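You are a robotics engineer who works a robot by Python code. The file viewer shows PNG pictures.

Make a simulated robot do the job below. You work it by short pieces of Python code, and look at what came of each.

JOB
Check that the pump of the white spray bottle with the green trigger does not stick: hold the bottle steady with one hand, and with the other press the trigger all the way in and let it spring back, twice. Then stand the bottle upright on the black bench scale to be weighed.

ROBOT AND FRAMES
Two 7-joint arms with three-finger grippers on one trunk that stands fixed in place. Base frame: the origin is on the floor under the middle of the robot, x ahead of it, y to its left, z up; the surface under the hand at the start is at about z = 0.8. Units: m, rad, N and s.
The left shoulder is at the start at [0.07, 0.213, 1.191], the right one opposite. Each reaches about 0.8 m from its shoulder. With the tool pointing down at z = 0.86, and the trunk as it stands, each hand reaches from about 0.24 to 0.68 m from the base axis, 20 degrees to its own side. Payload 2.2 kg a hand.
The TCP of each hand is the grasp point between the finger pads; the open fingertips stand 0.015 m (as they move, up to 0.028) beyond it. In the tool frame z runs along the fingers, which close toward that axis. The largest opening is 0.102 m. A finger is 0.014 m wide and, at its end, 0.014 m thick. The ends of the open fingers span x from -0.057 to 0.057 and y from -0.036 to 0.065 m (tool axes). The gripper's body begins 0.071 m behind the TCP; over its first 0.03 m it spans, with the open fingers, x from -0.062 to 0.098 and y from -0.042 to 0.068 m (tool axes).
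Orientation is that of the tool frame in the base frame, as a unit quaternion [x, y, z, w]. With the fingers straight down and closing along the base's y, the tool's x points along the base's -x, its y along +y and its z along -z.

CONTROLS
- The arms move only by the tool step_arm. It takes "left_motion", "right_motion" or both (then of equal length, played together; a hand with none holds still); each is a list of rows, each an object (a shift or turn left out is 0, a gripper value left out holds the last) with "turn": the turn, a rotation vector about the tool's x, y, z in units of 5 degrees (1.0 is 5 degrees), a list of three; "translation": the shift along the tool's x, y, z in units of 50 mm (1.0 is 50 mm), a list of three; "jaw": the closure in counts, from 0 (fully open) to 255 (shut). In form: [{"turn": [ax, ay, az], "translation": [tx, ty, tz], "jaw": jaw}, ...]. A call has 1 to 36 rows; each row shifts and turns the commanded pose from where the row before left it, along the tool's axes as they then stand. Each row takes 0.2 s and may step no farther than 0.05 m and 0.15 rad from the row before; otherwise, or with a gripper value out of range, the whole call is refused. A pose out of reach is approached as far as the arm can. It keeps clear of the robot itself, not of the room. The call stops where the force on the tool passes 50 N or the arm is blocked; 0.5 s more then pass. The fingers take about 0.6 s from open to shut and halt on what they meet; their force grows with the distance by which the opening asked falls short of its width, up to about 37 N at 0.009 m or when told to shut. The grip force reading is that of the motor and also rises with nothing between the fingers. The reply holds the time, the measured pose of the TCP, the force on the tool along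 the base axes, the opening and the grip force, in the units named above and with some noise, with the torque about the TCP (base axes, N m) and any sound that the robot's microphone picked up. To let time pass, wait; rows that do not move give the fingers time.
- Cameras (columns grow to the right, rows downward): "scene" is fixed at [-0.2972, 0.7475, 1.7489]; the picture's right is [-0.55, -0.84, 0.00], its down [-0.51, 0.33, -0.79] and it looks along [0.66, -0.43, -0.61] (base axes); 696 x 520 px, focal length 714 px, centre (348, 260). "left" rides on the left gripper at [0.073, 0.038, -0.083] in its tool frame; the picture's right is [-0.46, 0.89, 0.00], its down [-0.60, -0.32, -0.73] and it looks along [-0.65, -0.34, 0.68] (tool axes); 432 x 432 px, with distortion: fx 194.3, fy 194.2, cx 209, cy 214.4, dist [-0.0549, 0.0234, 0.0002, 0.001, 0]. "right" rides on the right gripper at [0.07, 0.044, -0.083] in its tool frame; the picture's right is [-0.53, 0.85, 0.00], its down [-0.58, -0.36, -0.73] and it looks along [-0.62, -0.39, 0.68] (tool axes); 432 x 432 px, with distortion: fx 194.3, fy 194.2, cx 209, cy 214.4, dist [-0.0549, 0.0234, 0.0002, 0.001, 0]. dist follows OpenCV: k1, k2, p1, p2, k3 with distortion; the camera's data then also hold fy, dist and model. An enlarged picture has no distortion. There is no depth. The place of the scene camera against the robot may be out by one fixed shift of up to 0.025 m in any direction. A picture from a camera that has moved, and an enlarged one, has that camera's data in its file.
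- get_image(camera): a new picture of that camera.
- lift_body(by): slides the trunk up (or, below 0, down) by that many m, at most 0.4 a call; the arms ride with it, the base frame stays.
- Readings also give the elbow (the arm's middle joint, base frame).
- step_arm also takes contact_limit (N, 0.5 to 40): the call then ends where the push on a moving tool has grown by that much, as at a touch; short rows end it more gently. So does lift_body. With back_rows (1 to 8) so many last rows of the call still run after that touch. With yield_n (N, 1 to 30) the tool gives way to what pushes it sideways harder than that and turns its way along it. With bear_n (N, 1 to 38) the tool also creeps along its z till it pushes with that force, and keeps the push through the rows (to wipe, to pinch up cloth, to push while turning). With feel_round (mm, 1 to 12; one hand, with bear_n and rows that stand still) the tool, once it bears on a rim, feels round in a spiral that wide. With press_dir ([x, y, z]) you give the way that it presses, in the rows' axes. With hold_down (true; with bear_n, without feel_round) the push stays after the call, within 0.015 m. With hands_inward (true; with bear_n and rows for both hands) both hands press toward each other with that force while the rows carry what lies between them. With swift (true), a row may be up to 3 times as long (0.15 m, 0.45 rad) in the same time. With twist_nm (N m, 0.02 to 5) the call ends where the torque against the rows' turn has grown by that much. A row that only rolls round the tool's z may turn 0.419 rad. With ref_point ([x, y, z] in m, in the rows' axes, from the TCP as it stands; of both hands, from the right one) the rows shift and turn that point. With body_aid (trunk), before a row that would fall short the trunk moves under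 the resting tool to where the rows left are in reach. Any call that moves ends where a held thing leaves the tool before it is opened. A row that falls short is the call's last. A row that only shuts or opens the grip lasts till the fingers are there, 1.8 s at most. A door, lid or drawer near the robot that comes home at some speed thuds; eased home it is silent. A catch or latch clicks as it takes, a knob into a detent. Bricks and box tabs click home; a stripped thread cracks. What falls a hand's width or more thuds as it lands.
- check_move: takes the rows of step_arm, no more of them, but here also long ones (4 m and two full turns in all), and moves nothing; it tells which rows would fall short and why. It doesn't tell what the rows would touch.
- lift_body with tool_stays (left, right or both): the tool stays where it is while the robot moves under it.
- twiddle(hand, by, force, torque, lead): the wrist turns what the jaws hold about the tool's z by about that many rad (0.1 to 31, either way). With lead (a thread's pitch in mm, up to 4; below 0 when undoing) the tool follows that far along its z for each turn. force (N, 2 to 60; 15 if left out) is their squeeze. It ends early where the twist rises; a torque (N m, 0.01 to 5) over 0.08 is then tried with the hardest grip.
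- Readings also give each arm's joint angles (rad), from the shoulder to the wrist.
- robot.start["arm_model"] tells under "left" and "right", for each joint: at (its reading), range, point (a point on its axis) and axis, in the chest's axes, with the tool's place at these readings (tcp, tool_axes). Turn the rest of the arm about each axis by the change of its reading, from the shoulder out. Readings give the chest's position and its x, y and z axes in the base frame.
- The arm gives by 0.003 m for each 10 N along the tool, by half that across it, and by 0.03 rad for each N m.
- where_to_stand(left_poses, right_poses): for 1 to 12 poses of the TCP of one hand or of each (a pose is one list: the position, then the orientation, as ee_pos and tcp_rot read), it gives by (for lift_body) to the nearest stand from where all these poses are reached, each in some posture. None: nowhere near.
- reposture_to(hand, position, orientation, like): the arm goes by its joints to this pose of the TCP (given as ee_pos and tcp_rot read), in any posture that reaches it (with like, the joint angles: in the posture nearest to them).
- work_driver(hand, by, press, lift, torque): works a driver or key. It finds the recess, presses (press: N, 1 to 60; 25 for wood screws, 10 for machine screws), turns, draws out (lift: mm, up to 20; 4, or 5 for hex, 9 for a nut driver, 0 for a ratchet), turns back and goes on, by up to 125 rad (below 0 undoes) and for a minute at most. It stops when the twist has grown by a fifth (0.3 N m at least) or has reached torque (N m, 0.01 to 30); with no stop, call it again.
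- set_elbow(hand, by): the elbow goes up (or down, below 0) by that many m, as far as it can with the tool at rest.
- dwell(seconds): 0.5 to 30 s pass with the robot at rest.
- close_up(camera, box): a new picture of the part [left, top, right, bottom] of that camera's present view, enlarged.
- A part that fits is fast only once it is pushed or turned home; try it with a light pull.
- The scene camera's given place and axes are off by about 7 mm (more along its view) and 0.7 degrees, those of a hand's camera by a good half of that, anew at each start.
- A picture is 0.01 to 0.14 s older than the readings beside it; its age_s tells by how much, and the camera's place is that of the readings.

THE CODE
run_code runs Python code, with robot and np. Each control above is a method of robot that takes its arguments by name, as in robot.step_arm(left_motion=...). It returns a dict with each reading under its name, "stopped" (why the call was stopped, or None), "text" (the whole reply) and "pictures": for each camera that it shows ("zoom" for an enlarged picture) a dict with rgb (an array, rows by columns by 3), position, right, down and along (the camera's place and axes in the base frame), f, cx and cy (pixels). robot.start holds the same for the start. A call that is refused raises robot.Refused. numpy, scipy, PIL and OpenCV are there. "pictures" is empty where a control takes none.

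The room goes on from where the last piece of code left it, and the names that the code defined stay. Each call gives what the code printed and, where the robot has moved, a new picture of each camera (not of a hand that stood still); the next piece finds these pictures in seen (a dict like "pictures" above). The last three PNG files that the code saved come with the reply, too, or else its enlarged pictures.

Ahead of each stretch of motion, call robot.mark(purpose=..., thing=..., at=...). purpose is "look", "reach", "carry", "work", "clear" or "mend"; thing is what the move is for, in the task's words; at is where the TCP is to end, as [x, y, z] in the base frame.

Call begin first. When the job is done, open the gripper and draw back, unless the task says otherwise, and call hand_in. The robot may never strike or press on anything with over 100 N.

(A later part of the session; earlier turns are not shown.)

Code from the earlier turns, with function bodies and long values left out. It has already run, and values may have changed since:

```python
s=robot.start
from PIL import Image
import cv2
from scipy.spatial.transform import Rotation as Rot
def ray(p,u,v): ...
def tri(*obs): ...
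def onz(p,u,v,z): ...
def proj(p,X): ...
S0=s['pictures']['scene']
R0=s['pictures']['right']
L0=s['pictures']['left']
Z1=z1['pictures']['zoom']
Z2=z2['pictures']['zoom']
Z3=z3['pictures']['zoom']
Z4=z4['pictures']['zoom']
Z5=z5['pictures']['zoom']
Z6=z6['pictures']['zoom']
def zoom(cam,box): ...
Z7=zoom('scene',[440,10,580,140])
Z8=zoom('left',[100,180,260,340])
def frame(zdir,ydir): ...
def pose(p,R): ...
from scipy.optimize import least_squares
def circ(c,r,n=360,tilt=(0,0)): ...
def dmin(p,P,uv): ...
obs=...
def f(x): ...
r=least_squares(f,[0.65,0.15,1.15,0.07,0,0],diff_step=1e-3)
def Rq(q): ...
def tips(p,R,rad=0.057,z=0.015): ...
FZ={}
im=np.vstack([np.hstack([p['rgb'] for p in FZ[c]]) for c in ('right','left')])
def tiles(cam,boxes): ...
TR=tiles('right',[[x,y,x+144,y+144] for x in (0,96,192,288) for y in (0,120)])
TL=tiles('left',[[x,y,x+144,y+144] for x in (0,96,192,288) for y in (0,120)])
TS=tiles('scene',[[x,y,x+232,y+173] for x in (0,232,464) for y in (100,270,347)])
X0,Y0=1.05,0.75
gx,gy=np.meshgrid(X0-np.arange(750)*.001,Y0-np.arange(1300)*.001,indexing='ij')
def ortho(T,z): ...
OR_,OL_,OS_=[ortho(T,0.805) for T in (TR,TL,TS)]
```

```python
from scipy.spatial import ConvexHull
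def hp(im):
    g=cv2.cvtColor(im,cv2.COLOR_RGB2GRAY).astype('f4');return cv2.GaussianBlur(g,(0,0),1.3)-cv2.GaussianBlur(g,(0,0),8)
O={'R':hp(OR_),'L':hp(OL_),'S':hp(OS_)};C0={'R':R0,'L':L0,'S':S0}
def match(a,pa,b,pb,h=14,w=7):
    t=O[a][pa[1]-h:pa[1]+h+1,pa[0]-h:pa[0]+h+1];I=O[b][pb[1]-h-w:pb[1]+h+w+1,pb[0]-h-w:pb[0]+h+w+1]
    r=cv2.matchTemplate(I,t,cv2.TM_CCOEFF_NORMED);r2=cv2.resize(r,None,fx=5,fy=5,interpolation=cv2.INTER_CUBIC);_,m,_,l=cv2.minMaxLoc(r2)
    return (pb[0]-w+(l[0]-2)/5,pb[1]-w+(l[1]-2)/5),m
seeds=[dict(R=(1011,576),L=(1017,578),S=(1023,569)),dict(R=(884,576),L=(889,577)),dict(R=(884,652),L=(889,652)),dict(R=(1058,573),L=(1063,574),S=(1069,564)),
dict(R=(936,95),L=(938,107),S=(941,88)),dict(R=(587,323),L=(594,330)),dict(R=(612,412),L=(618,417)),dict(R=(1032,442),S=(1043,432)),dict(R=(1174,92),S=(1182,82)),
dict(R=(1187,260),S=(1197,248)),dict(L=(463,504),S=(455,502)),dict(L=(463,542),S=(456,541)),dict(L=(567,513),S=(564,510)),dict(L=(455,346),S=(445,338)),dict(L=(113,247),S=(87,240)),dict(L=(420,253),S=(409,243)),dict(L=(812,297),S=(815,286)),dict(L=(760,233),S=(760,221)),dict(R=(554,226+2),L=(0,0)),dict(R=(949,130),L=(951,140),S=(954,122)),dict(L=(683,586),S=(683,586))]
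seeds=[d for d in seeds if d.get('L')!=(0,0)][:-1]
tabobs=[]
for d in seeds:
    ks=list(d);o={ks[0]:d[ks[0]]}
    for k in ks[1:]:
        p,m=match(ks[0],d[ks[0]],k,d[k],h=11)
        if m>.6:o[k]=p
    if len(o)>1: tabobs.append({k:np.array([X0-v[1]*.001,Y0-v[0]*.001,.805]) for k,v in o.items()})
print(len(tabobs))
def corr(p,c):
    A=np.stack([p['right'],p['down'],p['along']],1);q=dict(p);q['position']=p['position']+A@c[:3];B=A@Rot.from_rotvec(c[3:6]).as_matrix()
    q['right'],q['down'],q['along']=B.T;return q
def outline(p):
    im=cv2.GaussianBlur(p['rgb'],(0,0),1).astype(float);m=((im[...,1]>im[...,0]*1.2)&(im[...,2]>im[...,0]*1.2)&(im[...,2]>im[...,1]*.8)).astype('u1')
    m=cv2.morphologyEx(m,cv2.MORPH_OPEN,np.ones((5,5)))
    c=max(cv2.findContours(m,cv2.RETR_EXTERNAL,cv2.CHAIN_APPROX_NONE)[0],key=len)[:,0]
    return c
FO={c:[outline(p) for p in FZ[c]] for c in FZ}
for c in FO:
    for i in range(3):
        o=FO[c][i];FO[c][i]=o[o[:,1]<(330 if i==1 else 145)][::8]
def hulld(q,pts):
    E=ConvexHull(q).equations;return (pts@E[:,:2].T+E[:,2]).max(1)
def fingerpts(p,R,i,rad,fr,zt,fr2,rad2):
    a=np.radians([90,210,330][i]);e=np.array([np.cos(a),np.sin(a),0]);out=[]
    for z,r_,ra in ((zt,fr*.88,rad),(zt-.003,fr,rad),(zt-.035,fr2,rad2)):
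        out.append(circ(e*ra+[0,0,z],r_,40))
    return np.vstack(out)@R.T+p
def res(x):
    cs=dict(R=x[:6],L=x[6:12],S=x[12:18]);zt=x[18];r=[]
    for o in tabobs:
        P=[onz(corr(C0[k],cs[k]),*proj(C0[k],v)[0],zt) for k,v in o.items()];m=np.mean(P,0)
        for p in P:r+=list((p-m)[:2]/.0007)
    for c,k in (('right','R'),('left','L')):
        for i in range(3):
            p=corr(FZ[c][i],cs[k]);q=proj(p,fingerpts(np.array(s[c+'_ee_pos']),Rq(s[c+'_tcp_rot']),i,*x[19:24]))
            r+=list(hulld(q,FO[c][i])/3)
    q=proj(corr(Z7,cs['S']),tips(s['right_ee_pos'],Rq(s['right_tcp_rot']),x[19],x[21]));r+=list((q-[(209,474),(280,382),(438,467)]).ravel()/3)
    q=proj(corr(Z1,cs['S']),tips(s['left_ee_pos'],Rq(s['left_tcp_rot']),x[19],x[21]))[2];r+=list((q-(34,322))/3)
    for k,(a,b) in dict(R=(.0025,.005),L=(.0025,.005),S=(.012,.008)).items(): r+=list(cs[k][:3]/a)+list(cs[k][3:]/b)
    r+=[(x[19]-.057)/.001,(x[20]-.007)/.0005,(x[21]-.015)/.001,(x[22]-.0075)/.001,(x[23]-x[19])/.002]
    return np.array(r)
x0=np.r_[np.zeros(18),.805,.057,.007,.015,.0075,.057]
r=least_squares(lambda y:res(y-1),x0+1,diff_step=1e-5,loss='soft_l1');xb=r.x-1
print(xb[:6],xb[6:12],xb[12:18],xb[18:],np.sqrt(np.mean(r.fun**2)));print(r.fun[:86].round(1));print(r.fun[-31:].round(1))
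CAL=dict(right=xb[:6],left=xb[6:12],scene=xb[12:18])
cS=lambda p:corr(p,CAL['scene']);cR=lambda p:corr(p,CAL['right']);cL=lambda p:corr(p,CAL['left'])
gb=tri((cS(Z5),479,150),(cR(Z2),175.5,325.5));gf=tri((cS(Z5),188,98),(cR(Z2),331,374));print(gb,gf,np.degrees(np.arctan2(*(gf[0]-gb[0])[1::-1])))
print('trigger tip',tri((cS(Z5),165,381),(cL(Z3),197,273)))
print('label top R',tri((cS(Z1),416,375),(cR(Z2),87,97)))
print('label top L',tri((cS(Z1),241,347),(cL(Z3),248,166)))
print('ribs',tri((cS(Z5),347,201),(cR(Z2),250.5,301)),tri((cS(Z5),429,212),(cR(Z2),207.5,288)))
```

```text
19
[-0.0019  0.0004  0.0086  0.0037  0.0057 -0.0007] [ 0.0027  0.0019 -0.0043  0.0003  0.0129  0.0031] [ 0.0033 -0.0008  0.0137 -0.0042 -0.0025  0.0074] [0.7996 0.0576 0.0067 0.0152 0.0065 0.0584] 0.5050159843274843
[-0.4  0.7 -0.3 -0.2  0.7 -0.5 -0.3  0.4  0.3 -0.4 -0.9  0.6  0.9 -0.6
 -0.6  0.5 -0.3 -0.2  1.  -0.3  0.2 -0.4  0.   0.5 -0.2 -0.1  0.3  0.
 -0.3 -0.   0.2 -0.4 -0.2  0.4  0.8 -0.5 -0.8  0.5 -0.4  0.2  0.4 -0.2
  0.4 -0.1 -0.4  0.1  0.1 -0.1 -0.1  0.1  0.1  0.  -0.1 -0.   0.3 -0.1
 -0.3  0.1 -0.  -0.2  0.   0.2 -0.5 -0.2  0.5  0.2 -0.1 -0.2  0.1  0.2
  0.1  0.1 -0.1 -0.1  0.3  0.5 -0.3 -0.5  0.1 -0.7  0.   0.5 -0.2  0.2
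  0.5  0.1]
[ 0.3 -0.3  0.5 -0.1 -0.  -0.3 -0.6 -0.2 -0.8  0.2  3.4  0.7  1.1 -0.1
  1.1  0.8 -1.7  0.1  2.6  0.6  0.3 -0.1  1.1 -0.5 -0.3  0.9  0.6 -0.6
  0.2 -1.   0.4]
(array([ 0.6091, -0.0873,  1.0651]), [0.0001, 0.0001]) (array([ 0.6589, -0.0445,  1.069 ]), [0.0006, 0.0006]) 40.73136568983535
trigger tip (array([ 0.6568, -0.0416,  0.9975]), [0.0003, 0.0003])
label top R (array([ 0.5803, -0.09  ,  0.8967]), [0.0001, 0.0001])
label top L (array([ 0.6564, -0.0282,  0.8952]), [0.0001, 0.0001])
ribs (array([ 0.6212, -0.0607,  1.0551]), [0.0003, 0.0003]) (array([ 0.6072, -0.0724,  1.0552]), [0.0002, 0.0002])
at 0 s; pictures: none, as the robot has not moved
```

```python
yaw=np.radians(39.8);H=np.array([np.cos(yaw),np.sin(yaw),0]);N=np.array([-np.sin(yaw),np.cos(yaw),0]);UP=np.array([0,0,1.])
G=(gb[0]+gf[0])/2
def onplane(p,u,v,P,n):
    o,d=ray(p,u,v);return o+d*((P-o)@n)/(d@n)
B=onplane(cS(Z5),346,420,G,N);B[2]=0;print('axis',B)
def hz(p,u,v,off=0):
    X=onplane(p,u,v,B+N*off,N);return np.array([(X-B)@H,X[2]])
def loc(X): return np.array([(X-B)@H,(X-B)@N,X[2]])
for n,X in dict(labR=[0.5803,-0.09,0.8967],labL=[0.6564,-0.0282,0.8952],rib=[0.6212,-0.0607,1.0551],rib2=[0.6072,-0.0724,1.0552],tip=[0.6568,-0.0416,0.9975]).items(): print(n,loc(np.array(X)))
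for n,(u,v,off) in dict(tipF=(153,380,.006),tipB=(176,383,.006),kneeF=(145,305,.006),kneeB=(178,305,.006),topF=(177,217,.006),topB=(213,233,.006),nozFB=(105,180,.007),nozBB=(160,186,.007),headFB=(163,205,.012),headFT=(166,135,.012),headMB=(300,266,.012),headMB2=(425,294,.012),tailB=(490,342,.012),tailB2=(521,337,.012),tailT=(480,195,.012),colL=(277,362,0),colR=(421,368,0),colTL=(281,305,0),colTR=(426,310,0),neckL=(285,410,0),neckR=(405,415,0),neckL2=(281,455,0),neckR2=(402,465,0),coneL=(240,519,0),coneR=(420,519,0)).items(): print(n,hz(cS(Z5),u,v,off))
for uv in [(243,322),(238,345),(235,420),(424,325),(428,360),(420,470)]: print(uv,hz(cS(Z1),*uv))
# label top edge = cross-section at z=.896
for u,v in [(262,292),(300,274),(370,263),(450,270),(550,302),(640,340),(700,382)]: print(loc(onz(cR(Z2),u/3,v/3,.896)))
for u,v in [(744,497),(700,470),(620,436),(540,415),(460,400)]: print(loc(onz(cL(Z3),u/3,v/3,.896)))
print('stamp',tri((cS(Z1),474,335),(cR(R0),207,146)),loc(tri((cS(Z1),474,335),(cR(R0),207,146))[0]))
for uv in [(901,440),(899,407),(964,437)]:
    X=onz(cR(R0),*proj(R0,np.array([X0-uv[1]*.001,Y0-uv[0]*.001,.805]))[0],.8);print('stamp base',X,loc(X))
hx=tri((cS(S0),*proj(S0,np.array([X0-.436,Y0-.274,.805]))[0]),(cL(L0),*proj(L0,np.array([X0-.448,Y0-.2775,.805]))[0]));print('scale logo',hx)
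for n,uv in dict(a=(62,206),b=(470,35),c=(653,270),d=(208,488),disp=(412,326),dispTL=(351,334),T=(550,256)).items(): print(n,onz(cS(Z4),*uv,hx[0][2]))
```

```text
axis [ 0.6274 -0.0714  0.    ]
labR [-0.0481  0.0158  0.8967]
labL [0.0499 0.0146 0.8952]
rib [0.0021 0.0122 1.0551]
rib2 [-0.0162  0.0121  1.0552]
tip [0.0417 0.0041 0.9975]
tipF [0.0441 0.9981]
tipB [0.0387 0.9982]
kneeF [0.047  1.0174]
kneeB [0.0394 1.0187]
topF [0.0409 1.0412]
topB [0.0325 1.0385]
nozFB [0.0575 1.0486]
nozBB [0.045  1.0491]
headFB [0.0431 1.0473]
headFT [0.0433 1.0649]
headMB [0.0113 1.0368]
headMB2 [-0.0171  1.0343]
tailB [-0.0325  1.0246]
tailB2 [-0.0392  1.027 ]
tailT [-0.0271  1.061 ]
colL [0.0169 1.004 ]
colR [-0.016   1.0081]
colTL [0.0169 1.019 ]
colTR [-0.0159  1.0232]
neckL [0.0142 0.9917]
neckR [-0.0134  0.9952]
neckL2 [0.0143 0.9796]
neckR2 [-0.0137  0.9819]
coneL [0.0228 0.9607]
coneR [-0.019   0.9682]
(243, 322) [0.0525 0.9018]
(238, 345) [0.0546 0.8858]
(235, 420) [0.0539 0.8334]
(424, 325) [-0.0478  0.9192]
(428, 360) [-0.052   0.8967]
(420, 470) [-0.0543  0.8208]
[-0.0476  0.0156  0.896 ]
[-0.0425  0.0203  0.896 ]
[-0.0317  0.0256  0.896 ]
[-0.0181  0.0289  0.896 ]
[0.0011 0.0298 0.896 ]
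[0.0195 0.0293 0.896 ]
[0.0337 0.0265 0.896 ]
[0.0499 0.0157 0.896 ]
[0.0374 0.0225 0.896 ]
[0.016  0.0281 0.896 ]
[-0.0043  0.0284  0.896 ]
[-0.0241  0.0262  0.896 ]
stamp (array([ 0.6296, -0.1804,  0.8598]), [0.0006, 0.0006]) [-0.0681 -0.0852  0.8598]
stamp base [ 0.6139 -0.153   0.8   ] [-0.0626 -0.0541  0.8   ]
stamp base [ 0.6468 -0.1508  0.8   ] [-0.036  -0.0735  0.8   ]
stamp base [ 0.6171 -0.2157  0.8   ] [-0.1003 -0.1043  0.8   ]
scale logo (array([0.6001, 0.479 , 0.8177]), [0.0001, 0.0001])
a [0.6221 0.6058 0.8177]
b [0.6187 0.3499 0.8177]
c [0.399  0.3529 0.8177]
d [0.4022 0.6088 0.8177]
disp [0.437  0.4794 0.8177]
dispTL [0.4501 0.5088 0.8177]
T [0.4386 0.3948 0.8177]
at 0 s; pictures: none, as the robot has not moved
```

```python
Z10=zoom('scene',[320,70,400,160]);Z11=zoom('left',[110,250,240,340])
Image.fromarray(np.clip(Z11['rgb']*1.8,0,255).astype('u1')).resize((864,864)).save('a.png');Image.fromarray(Z10['rgb']).save('b.png')
def W(h,n,z): return B+H*h+N*n+UP*z
def rows_from(poses,p0,R0_,jaws=None):
    rows=[];p,R=np.array(p0),R0_
    for i,(p1,R1) in enumerate(poses):
        d=dict(translation=(R.T@(p1-p)/.05).tolist(),turn=(np.degrees(Rot.from_matrix(R.T@R1).as_rotvec())/5).tolist())
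        if jaws is not None and jaws[i] is not None: d['jaw']=int(round(jaws[i]))
        rows.append(d);p,R=p1,R1
    return rows
from math import comb
def bez(P,t):
    n=len(P)-1;return sum(comb(n,i)*t**i*(1-t)**(n-i)*np.array(P[i],float) for i in range(n+1))
def ease(t): return t*t*(3-2*t)
def path(P,Ra,Rb,n,rend=1.0):
    rv=Rot.from_matrix(Rb@Ra.T).as_rotvec()
    return [(bez(P,ease(i/n)),Rot.from_rotvec(rv*ease(min(1,i/n/rend))).as_matrix()@Ra) for i in range(1,n+1)]
def Rz(d): return Rot.from_euler('z',d,degrees=True).as_matrix()
RR=frame(H,N)
pr0,Rr0=np.array(s['right_ee_pos']),Rq(s['right_tcp_rot']);pl0,Rl0=np.array(s['left_ee_pos']),Rq(s['left_tcp_rot'])
for roll in (0,-60,60):
    RL=frame(-N,H)@Rz(roll)
    pr=path([pr0,W(-.13,-.01,1.05),W(-.10,-.011,.989)],Rr0,RR,20)+[(W(-.014,-.0075,.989),RR)]*3
    pl=path([pl0,[0.5,0.17,1.02],W(.07,.08,1.007)],Rl0,RL,20)+[(W(.07,.016,1.007),RL),(W(.05,.016,1.007),RL),(W(.025,.016,1.007),RL)]
    c=robot.check_move(left_motion=rows_from(pl,pl0,Rl0,[255]*23),right_motion=rows_from(pr,pr0,Rr0,[0]*21+[140]*2))
    print(roll,c['text'],list(c))
```

```text
0 every row is in reach ['stopped', 'text', 'every row is in reach', 'pictures']
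-60 every row is in reach ['stopped', 'text', 'every row is in reach', 'pictures']
60 left hand would fall short: row 15, 16, 17, 18, 19, 20, 21, 22, 23 (row 15: joint 5, 7 at its end (1 is at the shoulder); short by 0.02 m and 0.14 rad; another posture of the arm reaches the last pose; with body_aid the robot looks for a place from which the rows are in reach) ['stopped', 'text', 'left hand would fall short', 'pictures']
at 0 s; pictures: scene, a.png, b.png
```

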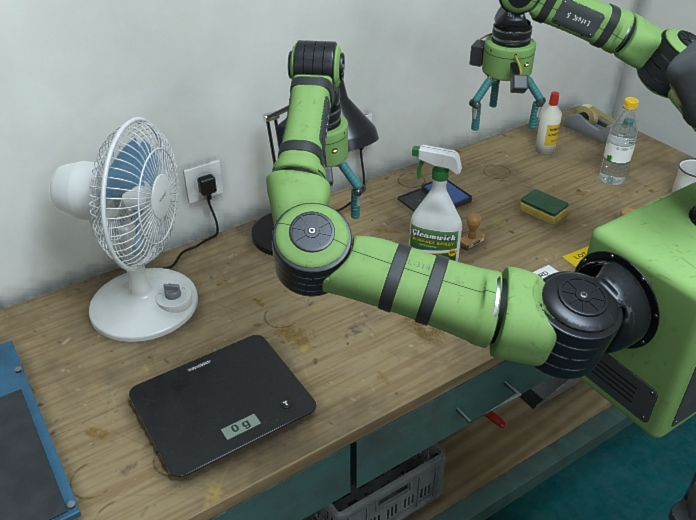

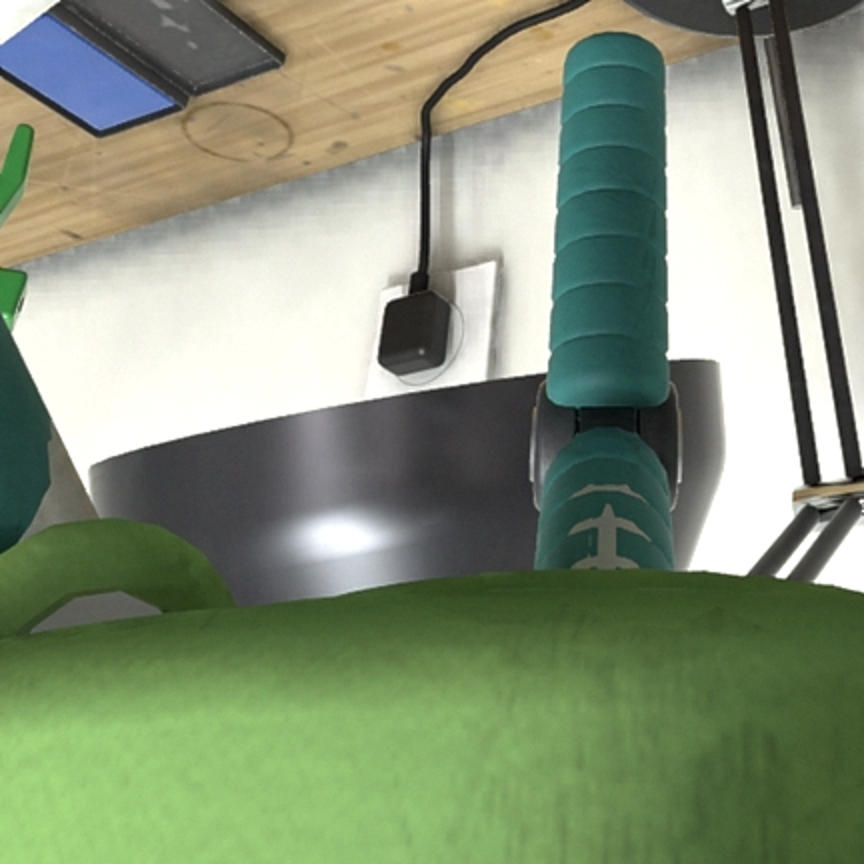

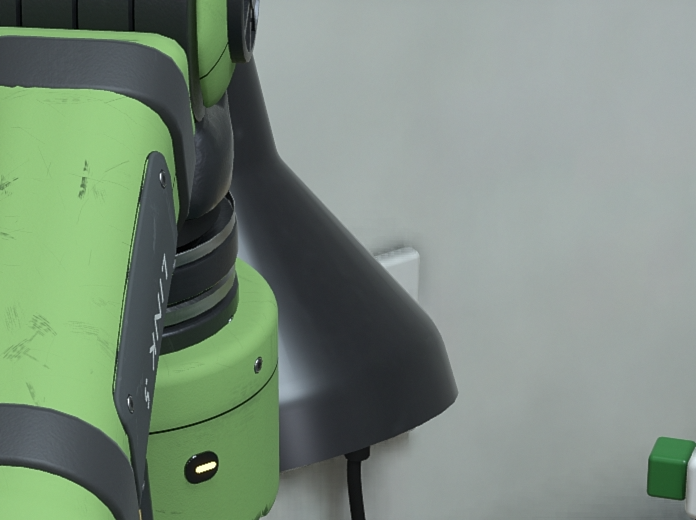

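```python
A=cL(Z11);Bq=cS(Z10)
obs=[(A,(45,234)),(A,(100,216)),(A,(180,200)),(A,(260,187.5)),(A,(340,179.5)),(A,(359,181)),(Bq,(457,393)),(Bq,(445,410)),(Bq,(408,431)),(Bq,(345,454)),(Bq,(282,471))]
def seg(p,P,uv):
    q=proj(p,P);a,b=q[:-1],q[1:];t=np.clip(((uv-a)*(b-a)).sum(1)/((b-a)**2).sum(1),0,1);return np.linalg.norm(a+t[:,None]*(b-a)-uv,axis=1).min()
def f(x):
    P=circ(x[:3],x[3],400,x[4:6]);q=proj(A,P);q6=proj(Bq,P)
    return [seg(p,P,np.array(uv)) for p,uv in obs]+[q[:,0].min()-45,q[:,0].max()-359.5,q6[:,0].max()-457.5]
best=min((least_squares(f,[0.67,0.13,1.13,0.075,.01,t]) for t in (-.4,-.2,.1,.3,.45)),key=lambda r:r.cost);print(best.x,best.fun.round(1))
LAMP=best.x;ax=Rot.from_rotvec([LAMP[4],LAMP[5],0]).apply(UP)
SH=np.vstack([circ(LAMP[:3]+ax*d,r_,90,LAMP[4:6]) for d,r_ in ((0,LAMP[3]),(.02,LAMP[3]),(.04,LAMP[3]*.8),(.06,LAMP[3]*.6),(.09,.03),(.13,.03))]);print(SH.min(0),SH.max(0))
def handspheres(rad):
    S=[]
    for a in np.radians([90,210,330]):
        e=np.array([np.cos(a),np.sin(a),0])
        for z in np.linspace(-.02,.02,5):S.append([*(e*rad+[0,0,z]),.008])
        S.append([*(e*(rad+.006)+[0,0,-.028]),.014]);S.append([*(e*(rad+.036)/2+[0,0,-.05]),.011])
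    for z in np.linspace(-.09,-.23,8):S.append([0,0,z,.052])
    S.append([.074,.043,-.085,.024]);S.append([-.03,.042,-.095,.024]);S.append([-.03,.042,-.115,.024]);return np.array(S)
def clear(poses,pts,rads):
    out=[]
    for (p,R),rad in zip(poses,rads):
        S=handspheres(rad);C=S[:,:3]@R.T+p;out.append((np.linalg.norm(C[:,None]-pts[None],axis=2).min(1)-S[:,3]).min())
    return np.array(out)
HEAD=np.array([W(h,n,z) for h in np.linspace(-.04,.058,15) for n in (-.012,.012) for z in np.linspace(1.025,1.068,6)]+[W(a*np.cos(t),b*np.sin(t),z) for t in np.linspace(0,6.28,30) for a,b,z in ((.054,.03,.85),(.054,.03,.88),(.054,.03,.91),(.04,.025,.935),(.025,.019,.96),(.014,.014,.98),(.0165,.0165,1.005))])
for roll in (0,-60):
    RL=frame(-N,H)@Rz(roll)
    pl=path([pl0,[0.5,0.19,1.01],W(.07,.08,1.007)],Rl0,RL,20)+[(W(.07,.016,1.007),RL)]
    print(roll,clear(pl,SH,np.linspace(.057,.01,21)).round(3))
    pg=W(0,.013,.99);RS=Rz(50.2)@RL
    pl2=pl+[(pg,RL)]+path([pg,pg+[-.02,0,.07],[.45,.1,1.06],[.52,.48,1.08],[.52,.48,1.008]],RL,RS,13)+[(np.array([.43,.48,1.008]),RS)]
    print(clear(pl2,SH,[.035]*36).round(3)[21:],robot.check_move(left_motion=rows_from(pl2,pl0,Rl0))['text'])
print(clear(pr[:20],HEAD,[.057]*20).round(3))
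```

```text
[0.6597 0.1383 1.1264 0.0681 0.0049 0.3535] [ 0.2  0.5  0.1  0.   0.   0.   0.1  0.   0.3  0.2  0.2 -0.4  0.  -0.4]
[0.5959 0.0701 1.1029] [0.7329 0.2063 1.2588]
0 [0.074 0.073 0.071 0.068 0.066 0.064 0.064 0.066 0.068 0.072 0.077 0.078
 0.074 0.073 0.074 0.077 0.082 0.085 0.088 0.089 0.067]
[0.105 0.102 0.096 0.09  0.09  0.093 0.082 0.092 0.139 0.199 0.247 0.273
 0.284 0.286 0.327] every row is in reach
-60 [0.074 0.073 0.071 0.068 0.065 0.063 0.061 0.06  0.061 0.063 0.068 0.072
 0.072 0.075 0.079 0.083 0.087 0.089 0.09  0.091 0.077]
[0.124 0.122 0.116 0.109 0.093 0.077 0.069 0.093 0.147 0.198 0.243 0.269
 0.28  0.282 0.324] left hand would fall short: row 20, 21, 22 (row 20: joint 7 at its end (1 is at the shoulder); short by 0.005 m and 0.017 rad; another posture of the arm reaches the last pose; with body_aid the robot looks for a place from which the rows are in reach)
[0.09  0.086 0.081 0.075 0.068 0.062 0.056 0.052 0.048 0.046 0.045 0.045
 0.045 0.044 0.043 0.043 0.042 0.041 0.041 0.041]
at 0 s; pictures: scene
```

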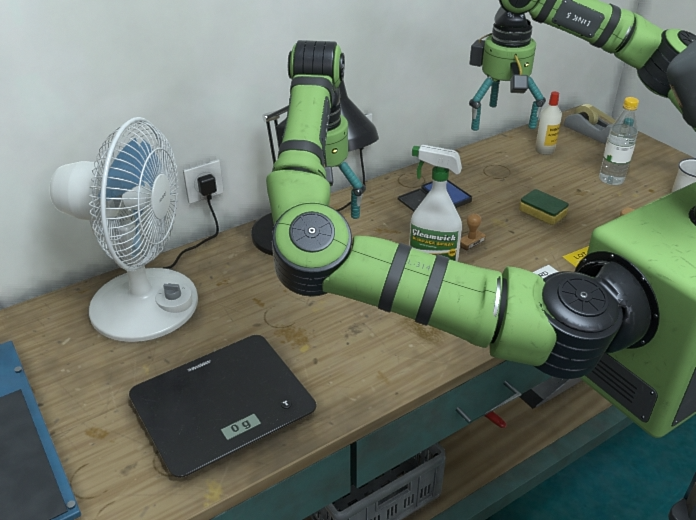

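```python
AM=s['arm_model'];CH=np.array(s['chest position'])
def fk(side,q,ch=CH):
    m=AM[side];R=np.eye(3);t=np.zeros(3);pts=[]
    for i in range(7):
        p=np.array(m['point'][i]);pts.append(R@p+t+ch);Ri=Rot.from_rotvec(np.array(m['axis'][i])*(q[i]-m['at'][i])).as_matrix()
        t=t+R@(p-Ri@p);R=R@Ri
    return R@np.array(m['tcp'])+t+ch,R@np.array(m['tool_axes']).T,pts
def ik(side,q0,p,R,w=.02):
    rg=np.array(AM[side]['range'])
    def f(q):
        a,b,_=fk(side,q);return np.r_[(a-p)*5,Rot.from_matrix(b@R.T).as_rotvec(),w*(q-q0)]
    return least_squares(f,np.clip(q0,rg[:,0]+1e-4,rg[:,1]-1e-4),bounds=rg.T).x
def sim(side,q,poses,show):
    for i,(p,R) in enumerate(poses):
        q=ik(side,q,p,R)
        if i in show:print(' ',i,q.round(2),fk(side,q)[2][3].round(3))
    return q
def RLf(yawd,roll,pitch=0):
    a=np.radians(yawd);b=np.radians(pitch);return frame([np.cos(a)*np.cos(b),np.sin(a)*np.cos(b),-np.sin(b)],[-np.sin(a),np.cos(a),0])@Rz(roll)
for roll,groll,pitch in ((0,0,0),(-55,-55,0),(-55,-55,15),(0,-55,0),(60,65,20),(-120,-175,0)):
    RL=RLf(-50,roll,pitch);RG=RLf(-15,groll);RS=RLf(0,groll)
    pl=path([pl0,[0.5,0.19,1.01],W(.07,.08,1.007)],Rl0,RL,16)+[(W(.07,.016,1.007),RL),(W(.025,.016,1.007),RL),(W(.07,.016,1.007),RL)]
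    pg=W(0,0,.99)-RG[:,2]*.013
    pl+=path([pl[-1][0],W(.05,.07,1),pg-RG[:,2]*.05],RL,RG,5)+[(pg,RG)]+path([pg,pg+[-.02,0,.07],[.47,.1,1.06],[.52,.48,1.08],[.52,.48,1.008]],RG,RS,10)+[(np.array([.43,.48,1.008]),RS)]
    print(roll,groll,pitch,robot.check_move(left_motion=rows_from(pl,pl0,Rl0))['text'])
    sim('left',np.array(s['left_joint angles']),pl,(8,16,24,29,34))
sim('right',np.array(s['right_joint angles']),pr,(10,19,22))
```

```text
0 0 0 left hand would fall short: row 22, 23, 24, 25, 26, 27, 28, 29, 30, 31 (row 22: joint 5, 7 at its end (1 is at the shoulder); short by 0.019 m and 0.105 rad; another posture of the arm reaches the last pose; with body_aid the robot looks for a place from which the rows are in reach)
  8 [ 1.21  1.09 -1.26  2.09 -2.1   0.75 -2.45] [0.227 0.468 1.141]
  16 [ 1.06  0.46 -1.34  1.26 -2.58 -0.17 -2.57] [0.32  0.323 1.059]
  24 [ 0.45  0.07 -0.58  1.56 -2.86  0.36 -3.  ] [0.224 0.219 0.931]
  29 [ 0.01  0.31 -0.08  2.33 -2.86  0.73 -3.  ] [0.103 0.303 0.904]
  34 [-0.39  0.91  0.34  1.83 -2.39  0.03 -2.94] [0.028 0.458 1.017]
-55 -55 0 left hand would fall short: row 30, 31, 32, 33, 34, 35, 36 (row 30: joint 3, 7 at its end (1 is at the shoulder); short by 0.012 m and 0.017 rad; another posture of the arm reaches the last pose; with body_aid the robot looks for a place from which the rows are in reach)
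  8 [ 1.18  1.08 -1.19  1.94 -1.64  0.74 -2.31] [0.229 0.467 1.137]
  16 [ 0.77  0.33 -0.79  1.33 -1.57  0.28 -3.  ] [0.288 0.291 0.996]
  24 [ 0.19 -0.4  -0.24  1.53 -2.86  0.21 -2.79] [0.151 0.09  0.927]
  29 [-0.03 -0.33  0.09  2.34 -2.84  0.81 -2.73] [0.092 0.12  0.905]
  34 [-0.04  0.38  0.64  1.83 -1.85  0.66 -3.  ] [0.081 0.341 0.917]
-55 -55 15 left hand would fall short: row 22, 23, 24, 25, 26, 27, 28, 29, 30, 31, 36 (row 22: the arm would meet the robot's body; short by 0.004 m and 0.017 rad; another posture of the arm reaches the last pose; with body_aid the robot looks for a place from which the rows are in reach)
  8 [ 1.26  1.01 -1.2   1.9  -1.66  0.95 -2.25] [0.249 0.455 1.146]
  16 [ 1.09  0.46 -1.21  1.34 -1.76  0.29 -2.45] [0.325 0.325 1.069]
  24 [ 0.19 -0.4  -0.24  1.53 -2.86  0.21 -2.79] [0.151 0.09  0.927]
  29 [-0.03 -0.33  0.09  2.34 -2.84  0.81 -2.73] [0.092 0.12  0.905]
  34 [-0.04  0.38  0.64  1.83 -1.85  0.66 -3.  ] [0.081 0.341 0.917]
0 -55 0 left hand would fall short: row 23, 24, 25, 26, 27, 28, 29, 30, 36 (row 23: the arm would meet the robot's body; short by 0.029 m and 0.227 rad; another posture of the arm reaches the last pose; with body_aid the robot looks for a place from which the rows are in reach)
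  8 [ 1.21  1.09 -1.26  2.09 -2.1   0.75 -2.45] [0.227 0.468 1.141]
  16 [ 1.06  0.46 -1.34  1.26 -2.58 -0.17 -2.57] [0.32  0.323 1.059]
  24 [ 0.19 -0.4  -0.24  1.53 -2.86  0.21 -2.79] [0.151 0.09  0.927]
  29 [-0.03 -0.33  0.09  2.34 -2.84  0.81 -2.73] [0.092 0.12  0.905]
  34 [-0.04  0.38  0.64  1.83 -1.85  0.66 -3.  ] [0.081 0.341 0.917]
60 65 20 left hand would fall short: row 21, 22, 23, 24, 25, 26, 27, 28, 29, 30, 31, 32, 33, 34, 35, 36 (row 21: joint 5, 7 at its end (1 is at the shoulder); short by 0.022 m and 0.157 rad; another posture of the arm reaches the last pose; with body_aid the robot looks for a place from which the rows are in reach)
  8 [ 1.38  0.98 -1.38  2.11 -2.2   1.05 -2.93] [0.259 0.45  1.161]
  16 [ 1.54  0.46 -1.91  1.34 -2.74  0.01 -2.96] [0.353 0.323 1.173]
  24 [ 1.82 -0.29 -2.57  1.55 -2.86  1.34 -1.69] [0.352 0.114 1.24 ]
  29 [ 2.13  0.26 -2.57  2.36 -2.86  1.69 -1.72] [0.333 0.278 1.329]
  34 [ 2.24  1.79 -2.5   1.83 -2.86  0.04 -3.  ] [0.046 0.512 1.143]
-120 -175 0 every row is in reach
  8 [ 1.15  1.02 -1.13  1.72 -1.2   0.87 -2.07] [0.241 0.457 1.129]
  16 [ 0.81  0.34 -0.87  1.26 -1.09  0.26 -2.31] [0.295 0.296 1.005]
  24 [ 0.52  0.03 -0.89  1.55 -0.81 -0.72 -2.09] [0.236 0.202 0.938]
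  29 [ 0.23  0.71 -0.58  2.34 -0.43 -0.91 -2.19] [0.148 0.399 0.964]
  34 [-0.4   0.93  0.32  1.83 -0.29 -0.02 -1.97] [0.027 0.462 1.022]
  10 [ 1.39  1.07 -1.39  2.17 -2.21  0.9  -2.2 ] [ 0.239 -0.463  1.166]
  19 [ 0.37  0.91 -0.71  1.89 -2.86 -0.02 -2.51] [ 0.163 -0.438  1.012]
  22 [ 0.63  0.69 -0.89  1.65 -2.86  0.02 -2.52] [ 0.231 -0.386  1.003]
at 0 s; pictures: scene
```

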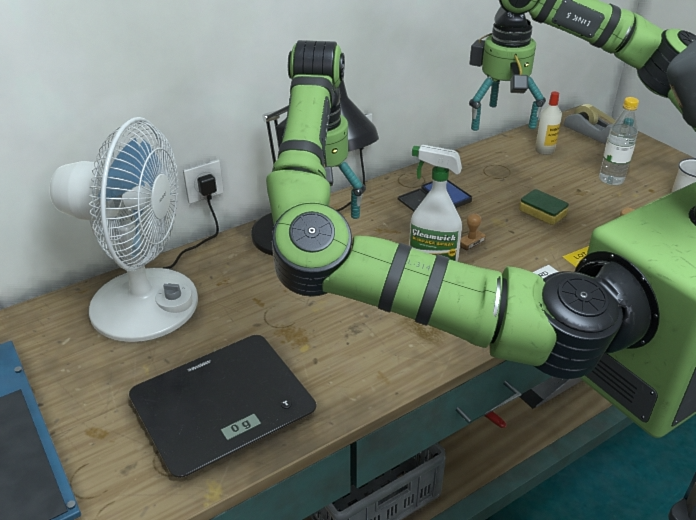

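```python
def trap(t,a=.25):
    t=min(max(t,0),1);v=1/(1-a)
    return v*t*t/(2*a) if t<a else (1-v*(1-t)**2/(2*a) if t>1-a else v*(t-a/2))
def swt(Ra,Rb):
    za,zb=Ra[:,2],Rb[:,2];c=np.cross(za,zb);sn=np.linalg.norm(c);rv=c/sn*np.arctan2(sn,za@zb) if sn>1e-9 else np.zeros(3)
    tw=Rot.from_matrix((Rot.from_rotvec(rv).as_matrix()@Ra).T@Rb).as_rotvec()[2]
    return lambda u:Rot.from_rotvec(rv*u).as_matrix()@Ra@Rz(np.degrees(tw)*u)
def path(P,Ra,Rb,n,rend=1.0,rstart=0.):
    f=swt(Ra,Rb);return [(bez(P,trap(i/n)),f(trap((i/n-rstart)/(rend-rstart)))) for i in range(1,n+1)]
def mx(rows): return round(max(np.linalg.norm(r['translation']) for r in rows)*.05,4),round(np.radians(max(np.linalg.norm(r['turn']) for r in rows)*5),3)
RR=frame(H,N)@Rz(120)
pr=path([pr0,W(-.135,-.012,1.0),W(-.085,-.012,.988)],Rr0,RR,20)
prr=pr+[(W(-.016,-.0075,.988),RR)]
print(mx(rows_from(pr,pr0,Rr0)),clear(prr,HEAD,[.057]*21).round(3));sim('right',np.array(s['right_joint angles']),prr,(5,10,15,19,20))
RL=RLf(-50,-178);RG=RLf(-20,-175);RS=RLf(0,-175)
pl=path([pl0,[0.5,0.19,1.01],W(.075,.07,1.007)],Rl0,RL,25)
print(mx(rows_from(pl,pl0,Rl0)))
pl+=[(W(.07,.016,1.007),RL),(W(.03,.016,1.007),RL)]
print(clear(pl,SH,np.linspace(.057,.01,27)).round(3));sim('left',np.array(s['left_joint angles']),pl,(6,12,18,24,26))
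print(robot.check_move(left_motion=rows_from(pl,pl0,Rl0,[255]*27),right_motion=rows_from(prr+[prr[-1]]*6,pr0,Rr0,[0]*21+[140]*6))['text'])
pg=W(0,0,.99)-RG[:,2]*.013
pl2=pl[::2]+[pl[-2]]+path([pl[-2][0],W(.05,.07,1),pg-RG[:,2]*.05],RL,RG,5)+[(pg,RG)]+path([pg,pg+[-.02,0,.07],[.47,.1,1.06],[.52,.48,1.08],[.52,.48,1.008]],RG,RS,12)+[(np.array([.43,.48,1.008]),RS)]
print(robot.check_move(left_motion=rows_from(pl2,pl0,Rl0))['text'])
```

```text
(np.float64(0.0199), np.float64(0.14)) [0.089 0.085 0.078 0.071 0.059 0.044 0.031 0.02  0.014 0.013 0.016 0.016
 0.016 0.019 0.022 0.025 0.028 0.029 0.03  0.03  0.004]
  5 [ 1.68  0.74 -1.35  1.74 -1.56  1.5  -1.8 ] [ 0.31  -0.395  1.224]
  10 [ 1.28  1.08 -1.31  2.06 -1.99  0.78 -1.27] [ 0.233 -0.464  1.15 ]
  15 [ 0.56  0.99 -0.87  1.95 -2.56  0.18 -0.73] [ 0.184 -0.452  1.045]
  19 [ 0.43  0.87 -0.77  1.84 -2.56 -0.02 -0.71] [ 0.177 -0.431  1.011]
  20 [ 0.62  0.69 -0.88  1.65 -2.57  0.02 -0.73] [ 0.228 -0.387  1.001]
(np.float64(0.0199), np.float64(0.145))
[0.074 0.075 0.074 0.073 0.072 0.071 0.07  0.071 0.072 0.075 0.078 0.076
 0.073 0.071 0.069 0.069 0.07  0.073 0.076 0.08  0.08  0.075 0.071 0.069
 0.069 0.07  0.094]
  6 [ 1.58  1.   -1.23  1.76 -1.47  1.59 -1.89] [0.257 0.453 1.203]
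  12 [ 1.26  1.09 -1.21  1.94 -1.63  0.87 -1.15] [0.23  0.469 1.152]
  18 [ 0.94  0.84 -1.14  1.74 -1.75  0.26 -0.61] [0.257 0.421 1.071]
  24 [ 0.68  0.48 -0.76  1.46 -1.24  0.3  -1.14] [0.262 0.335 0.99 ]
  26 [ 0.85  0.41 -1.06  1.41 -1.25  0.07 -1.03] [0.295 0.311 1.013]
every row is in reach
every row is in reach
at 0 s; pictures: scene
```

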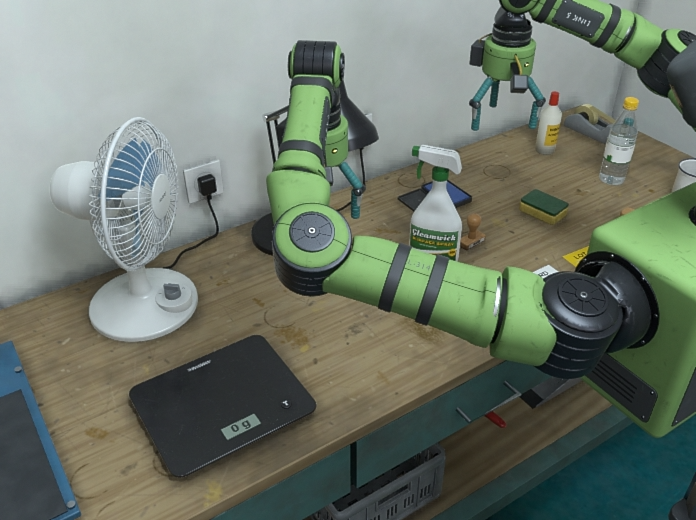

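```python
pr=path([pr0,W(-.17,-.012,1.02),W(-.085,-.012,.988)],Rr0,RR,20)
cl=clear(pr,HEAD,[.057]*20);print(cl.round(3));rows=rows_from(pr,pr0,Rr0,[0]*20)
ck=robot.check_move(right_motion=rows)['text'];print(ck)
assert cl.min()>.022 and ck.startswith('every')
robot.mark(purpose='reach',thing='white spray bottle',at=pr[-1][0].tolist())
r=robot.step_arm(right_motion=rows);print(r['text']);print(loc(np.array(r['right_ee_pos'])),Rot.from_matrix(Rq(r['right_tcp_rot'])@RR.T).as_rotvec())
```

```text
[0.09  0.087 0.083 0.079 0.066 0.054 0.044 0.037 0.033 0.031 0.032 0.032
 0.031 0.031 0.031 0.031 0.03  0.03  0.03  0.03 ]
every row is in reach
t: 4.5
left_ee_pos: [0.5015, 0.2757, 1.1483]
left_tcp_rot: [-0.002, 1.0, 0.0, 0.0]
left_contact_force: [0.3, 0.3, 1.0]
left_moment: [0.02, 0.0, 0.01]
left_finger_gap: 0.1001
left_grip_force: 0.1
left_joint angles: [1.766, 0.822, -1.29, 1.473, -1.47, 2.004, -2.445]
left_elbow: [0.2883, 0.4131, 1.2443]
right_ee_pos: [0.5695, -0.1324, 0.9871]
right_tcp_rot: [0.454, 0.542, 0.697, 0.122]
right_contact_force: [-0.1, -0.1, -0.5]
right_moment: [0.0, 0.02, 0.0]
right_finger_gap: 0.0996
right_grip_force: 0.1
right_joint angles: [0.435, 0.866, -0.77, 1.84, -2.602, -0.021, -0.677]
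right_elbow: [0.1783, -0.431, 1.0099]
right joints allow a turn about the tool's z of: [6.283, -2.443]
trunk travel left (down, up): [-0.728, 0.212]
chest position: [0.0004, 0.0011, 1.1914]
chest axes: [[1.0, 0.0, 0.0], [0.0, 1.0, 0.0], [0.0, 0.0, 1.0]]
[-0.0835 -0.0098  0.9871] [ 0.0008 -0.0004  0.0056]
at 5 s; pictures: scene, right
```

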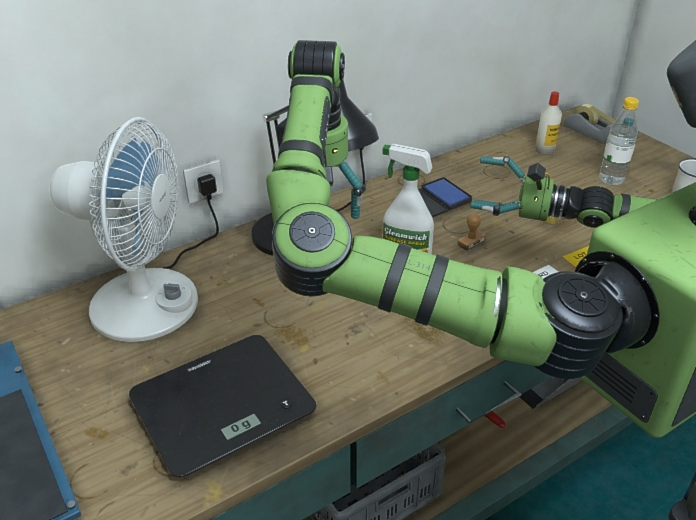

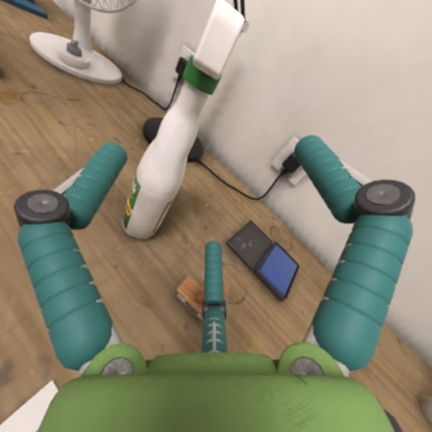

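```python
S1=seen['scene'];R1=seen['right']
Y1=zoom('scene',[350,130,470,270]);Y5=zoom('scene',[370,135,450,195]);Y2=zoom('right',[70,0,310,240]);Y3=zoom('left',[70,160,210,300]);Y4=zoom('right',[150,0,270,120])
Image.fromarray(np.vstack([Y1['rgb'],Y5['rgb']])).save('a.png')
Image.fromarray(Y2['rgb']).resize((1296,1296),Image.LANCZOS).save('b.png')
Image.fromarray(Y3['rgb']).resize((1296,1296),Image.LANCZOS).save('c.png')
```

```text
at 5 s; pictures: a.png, b.png, c.png
```

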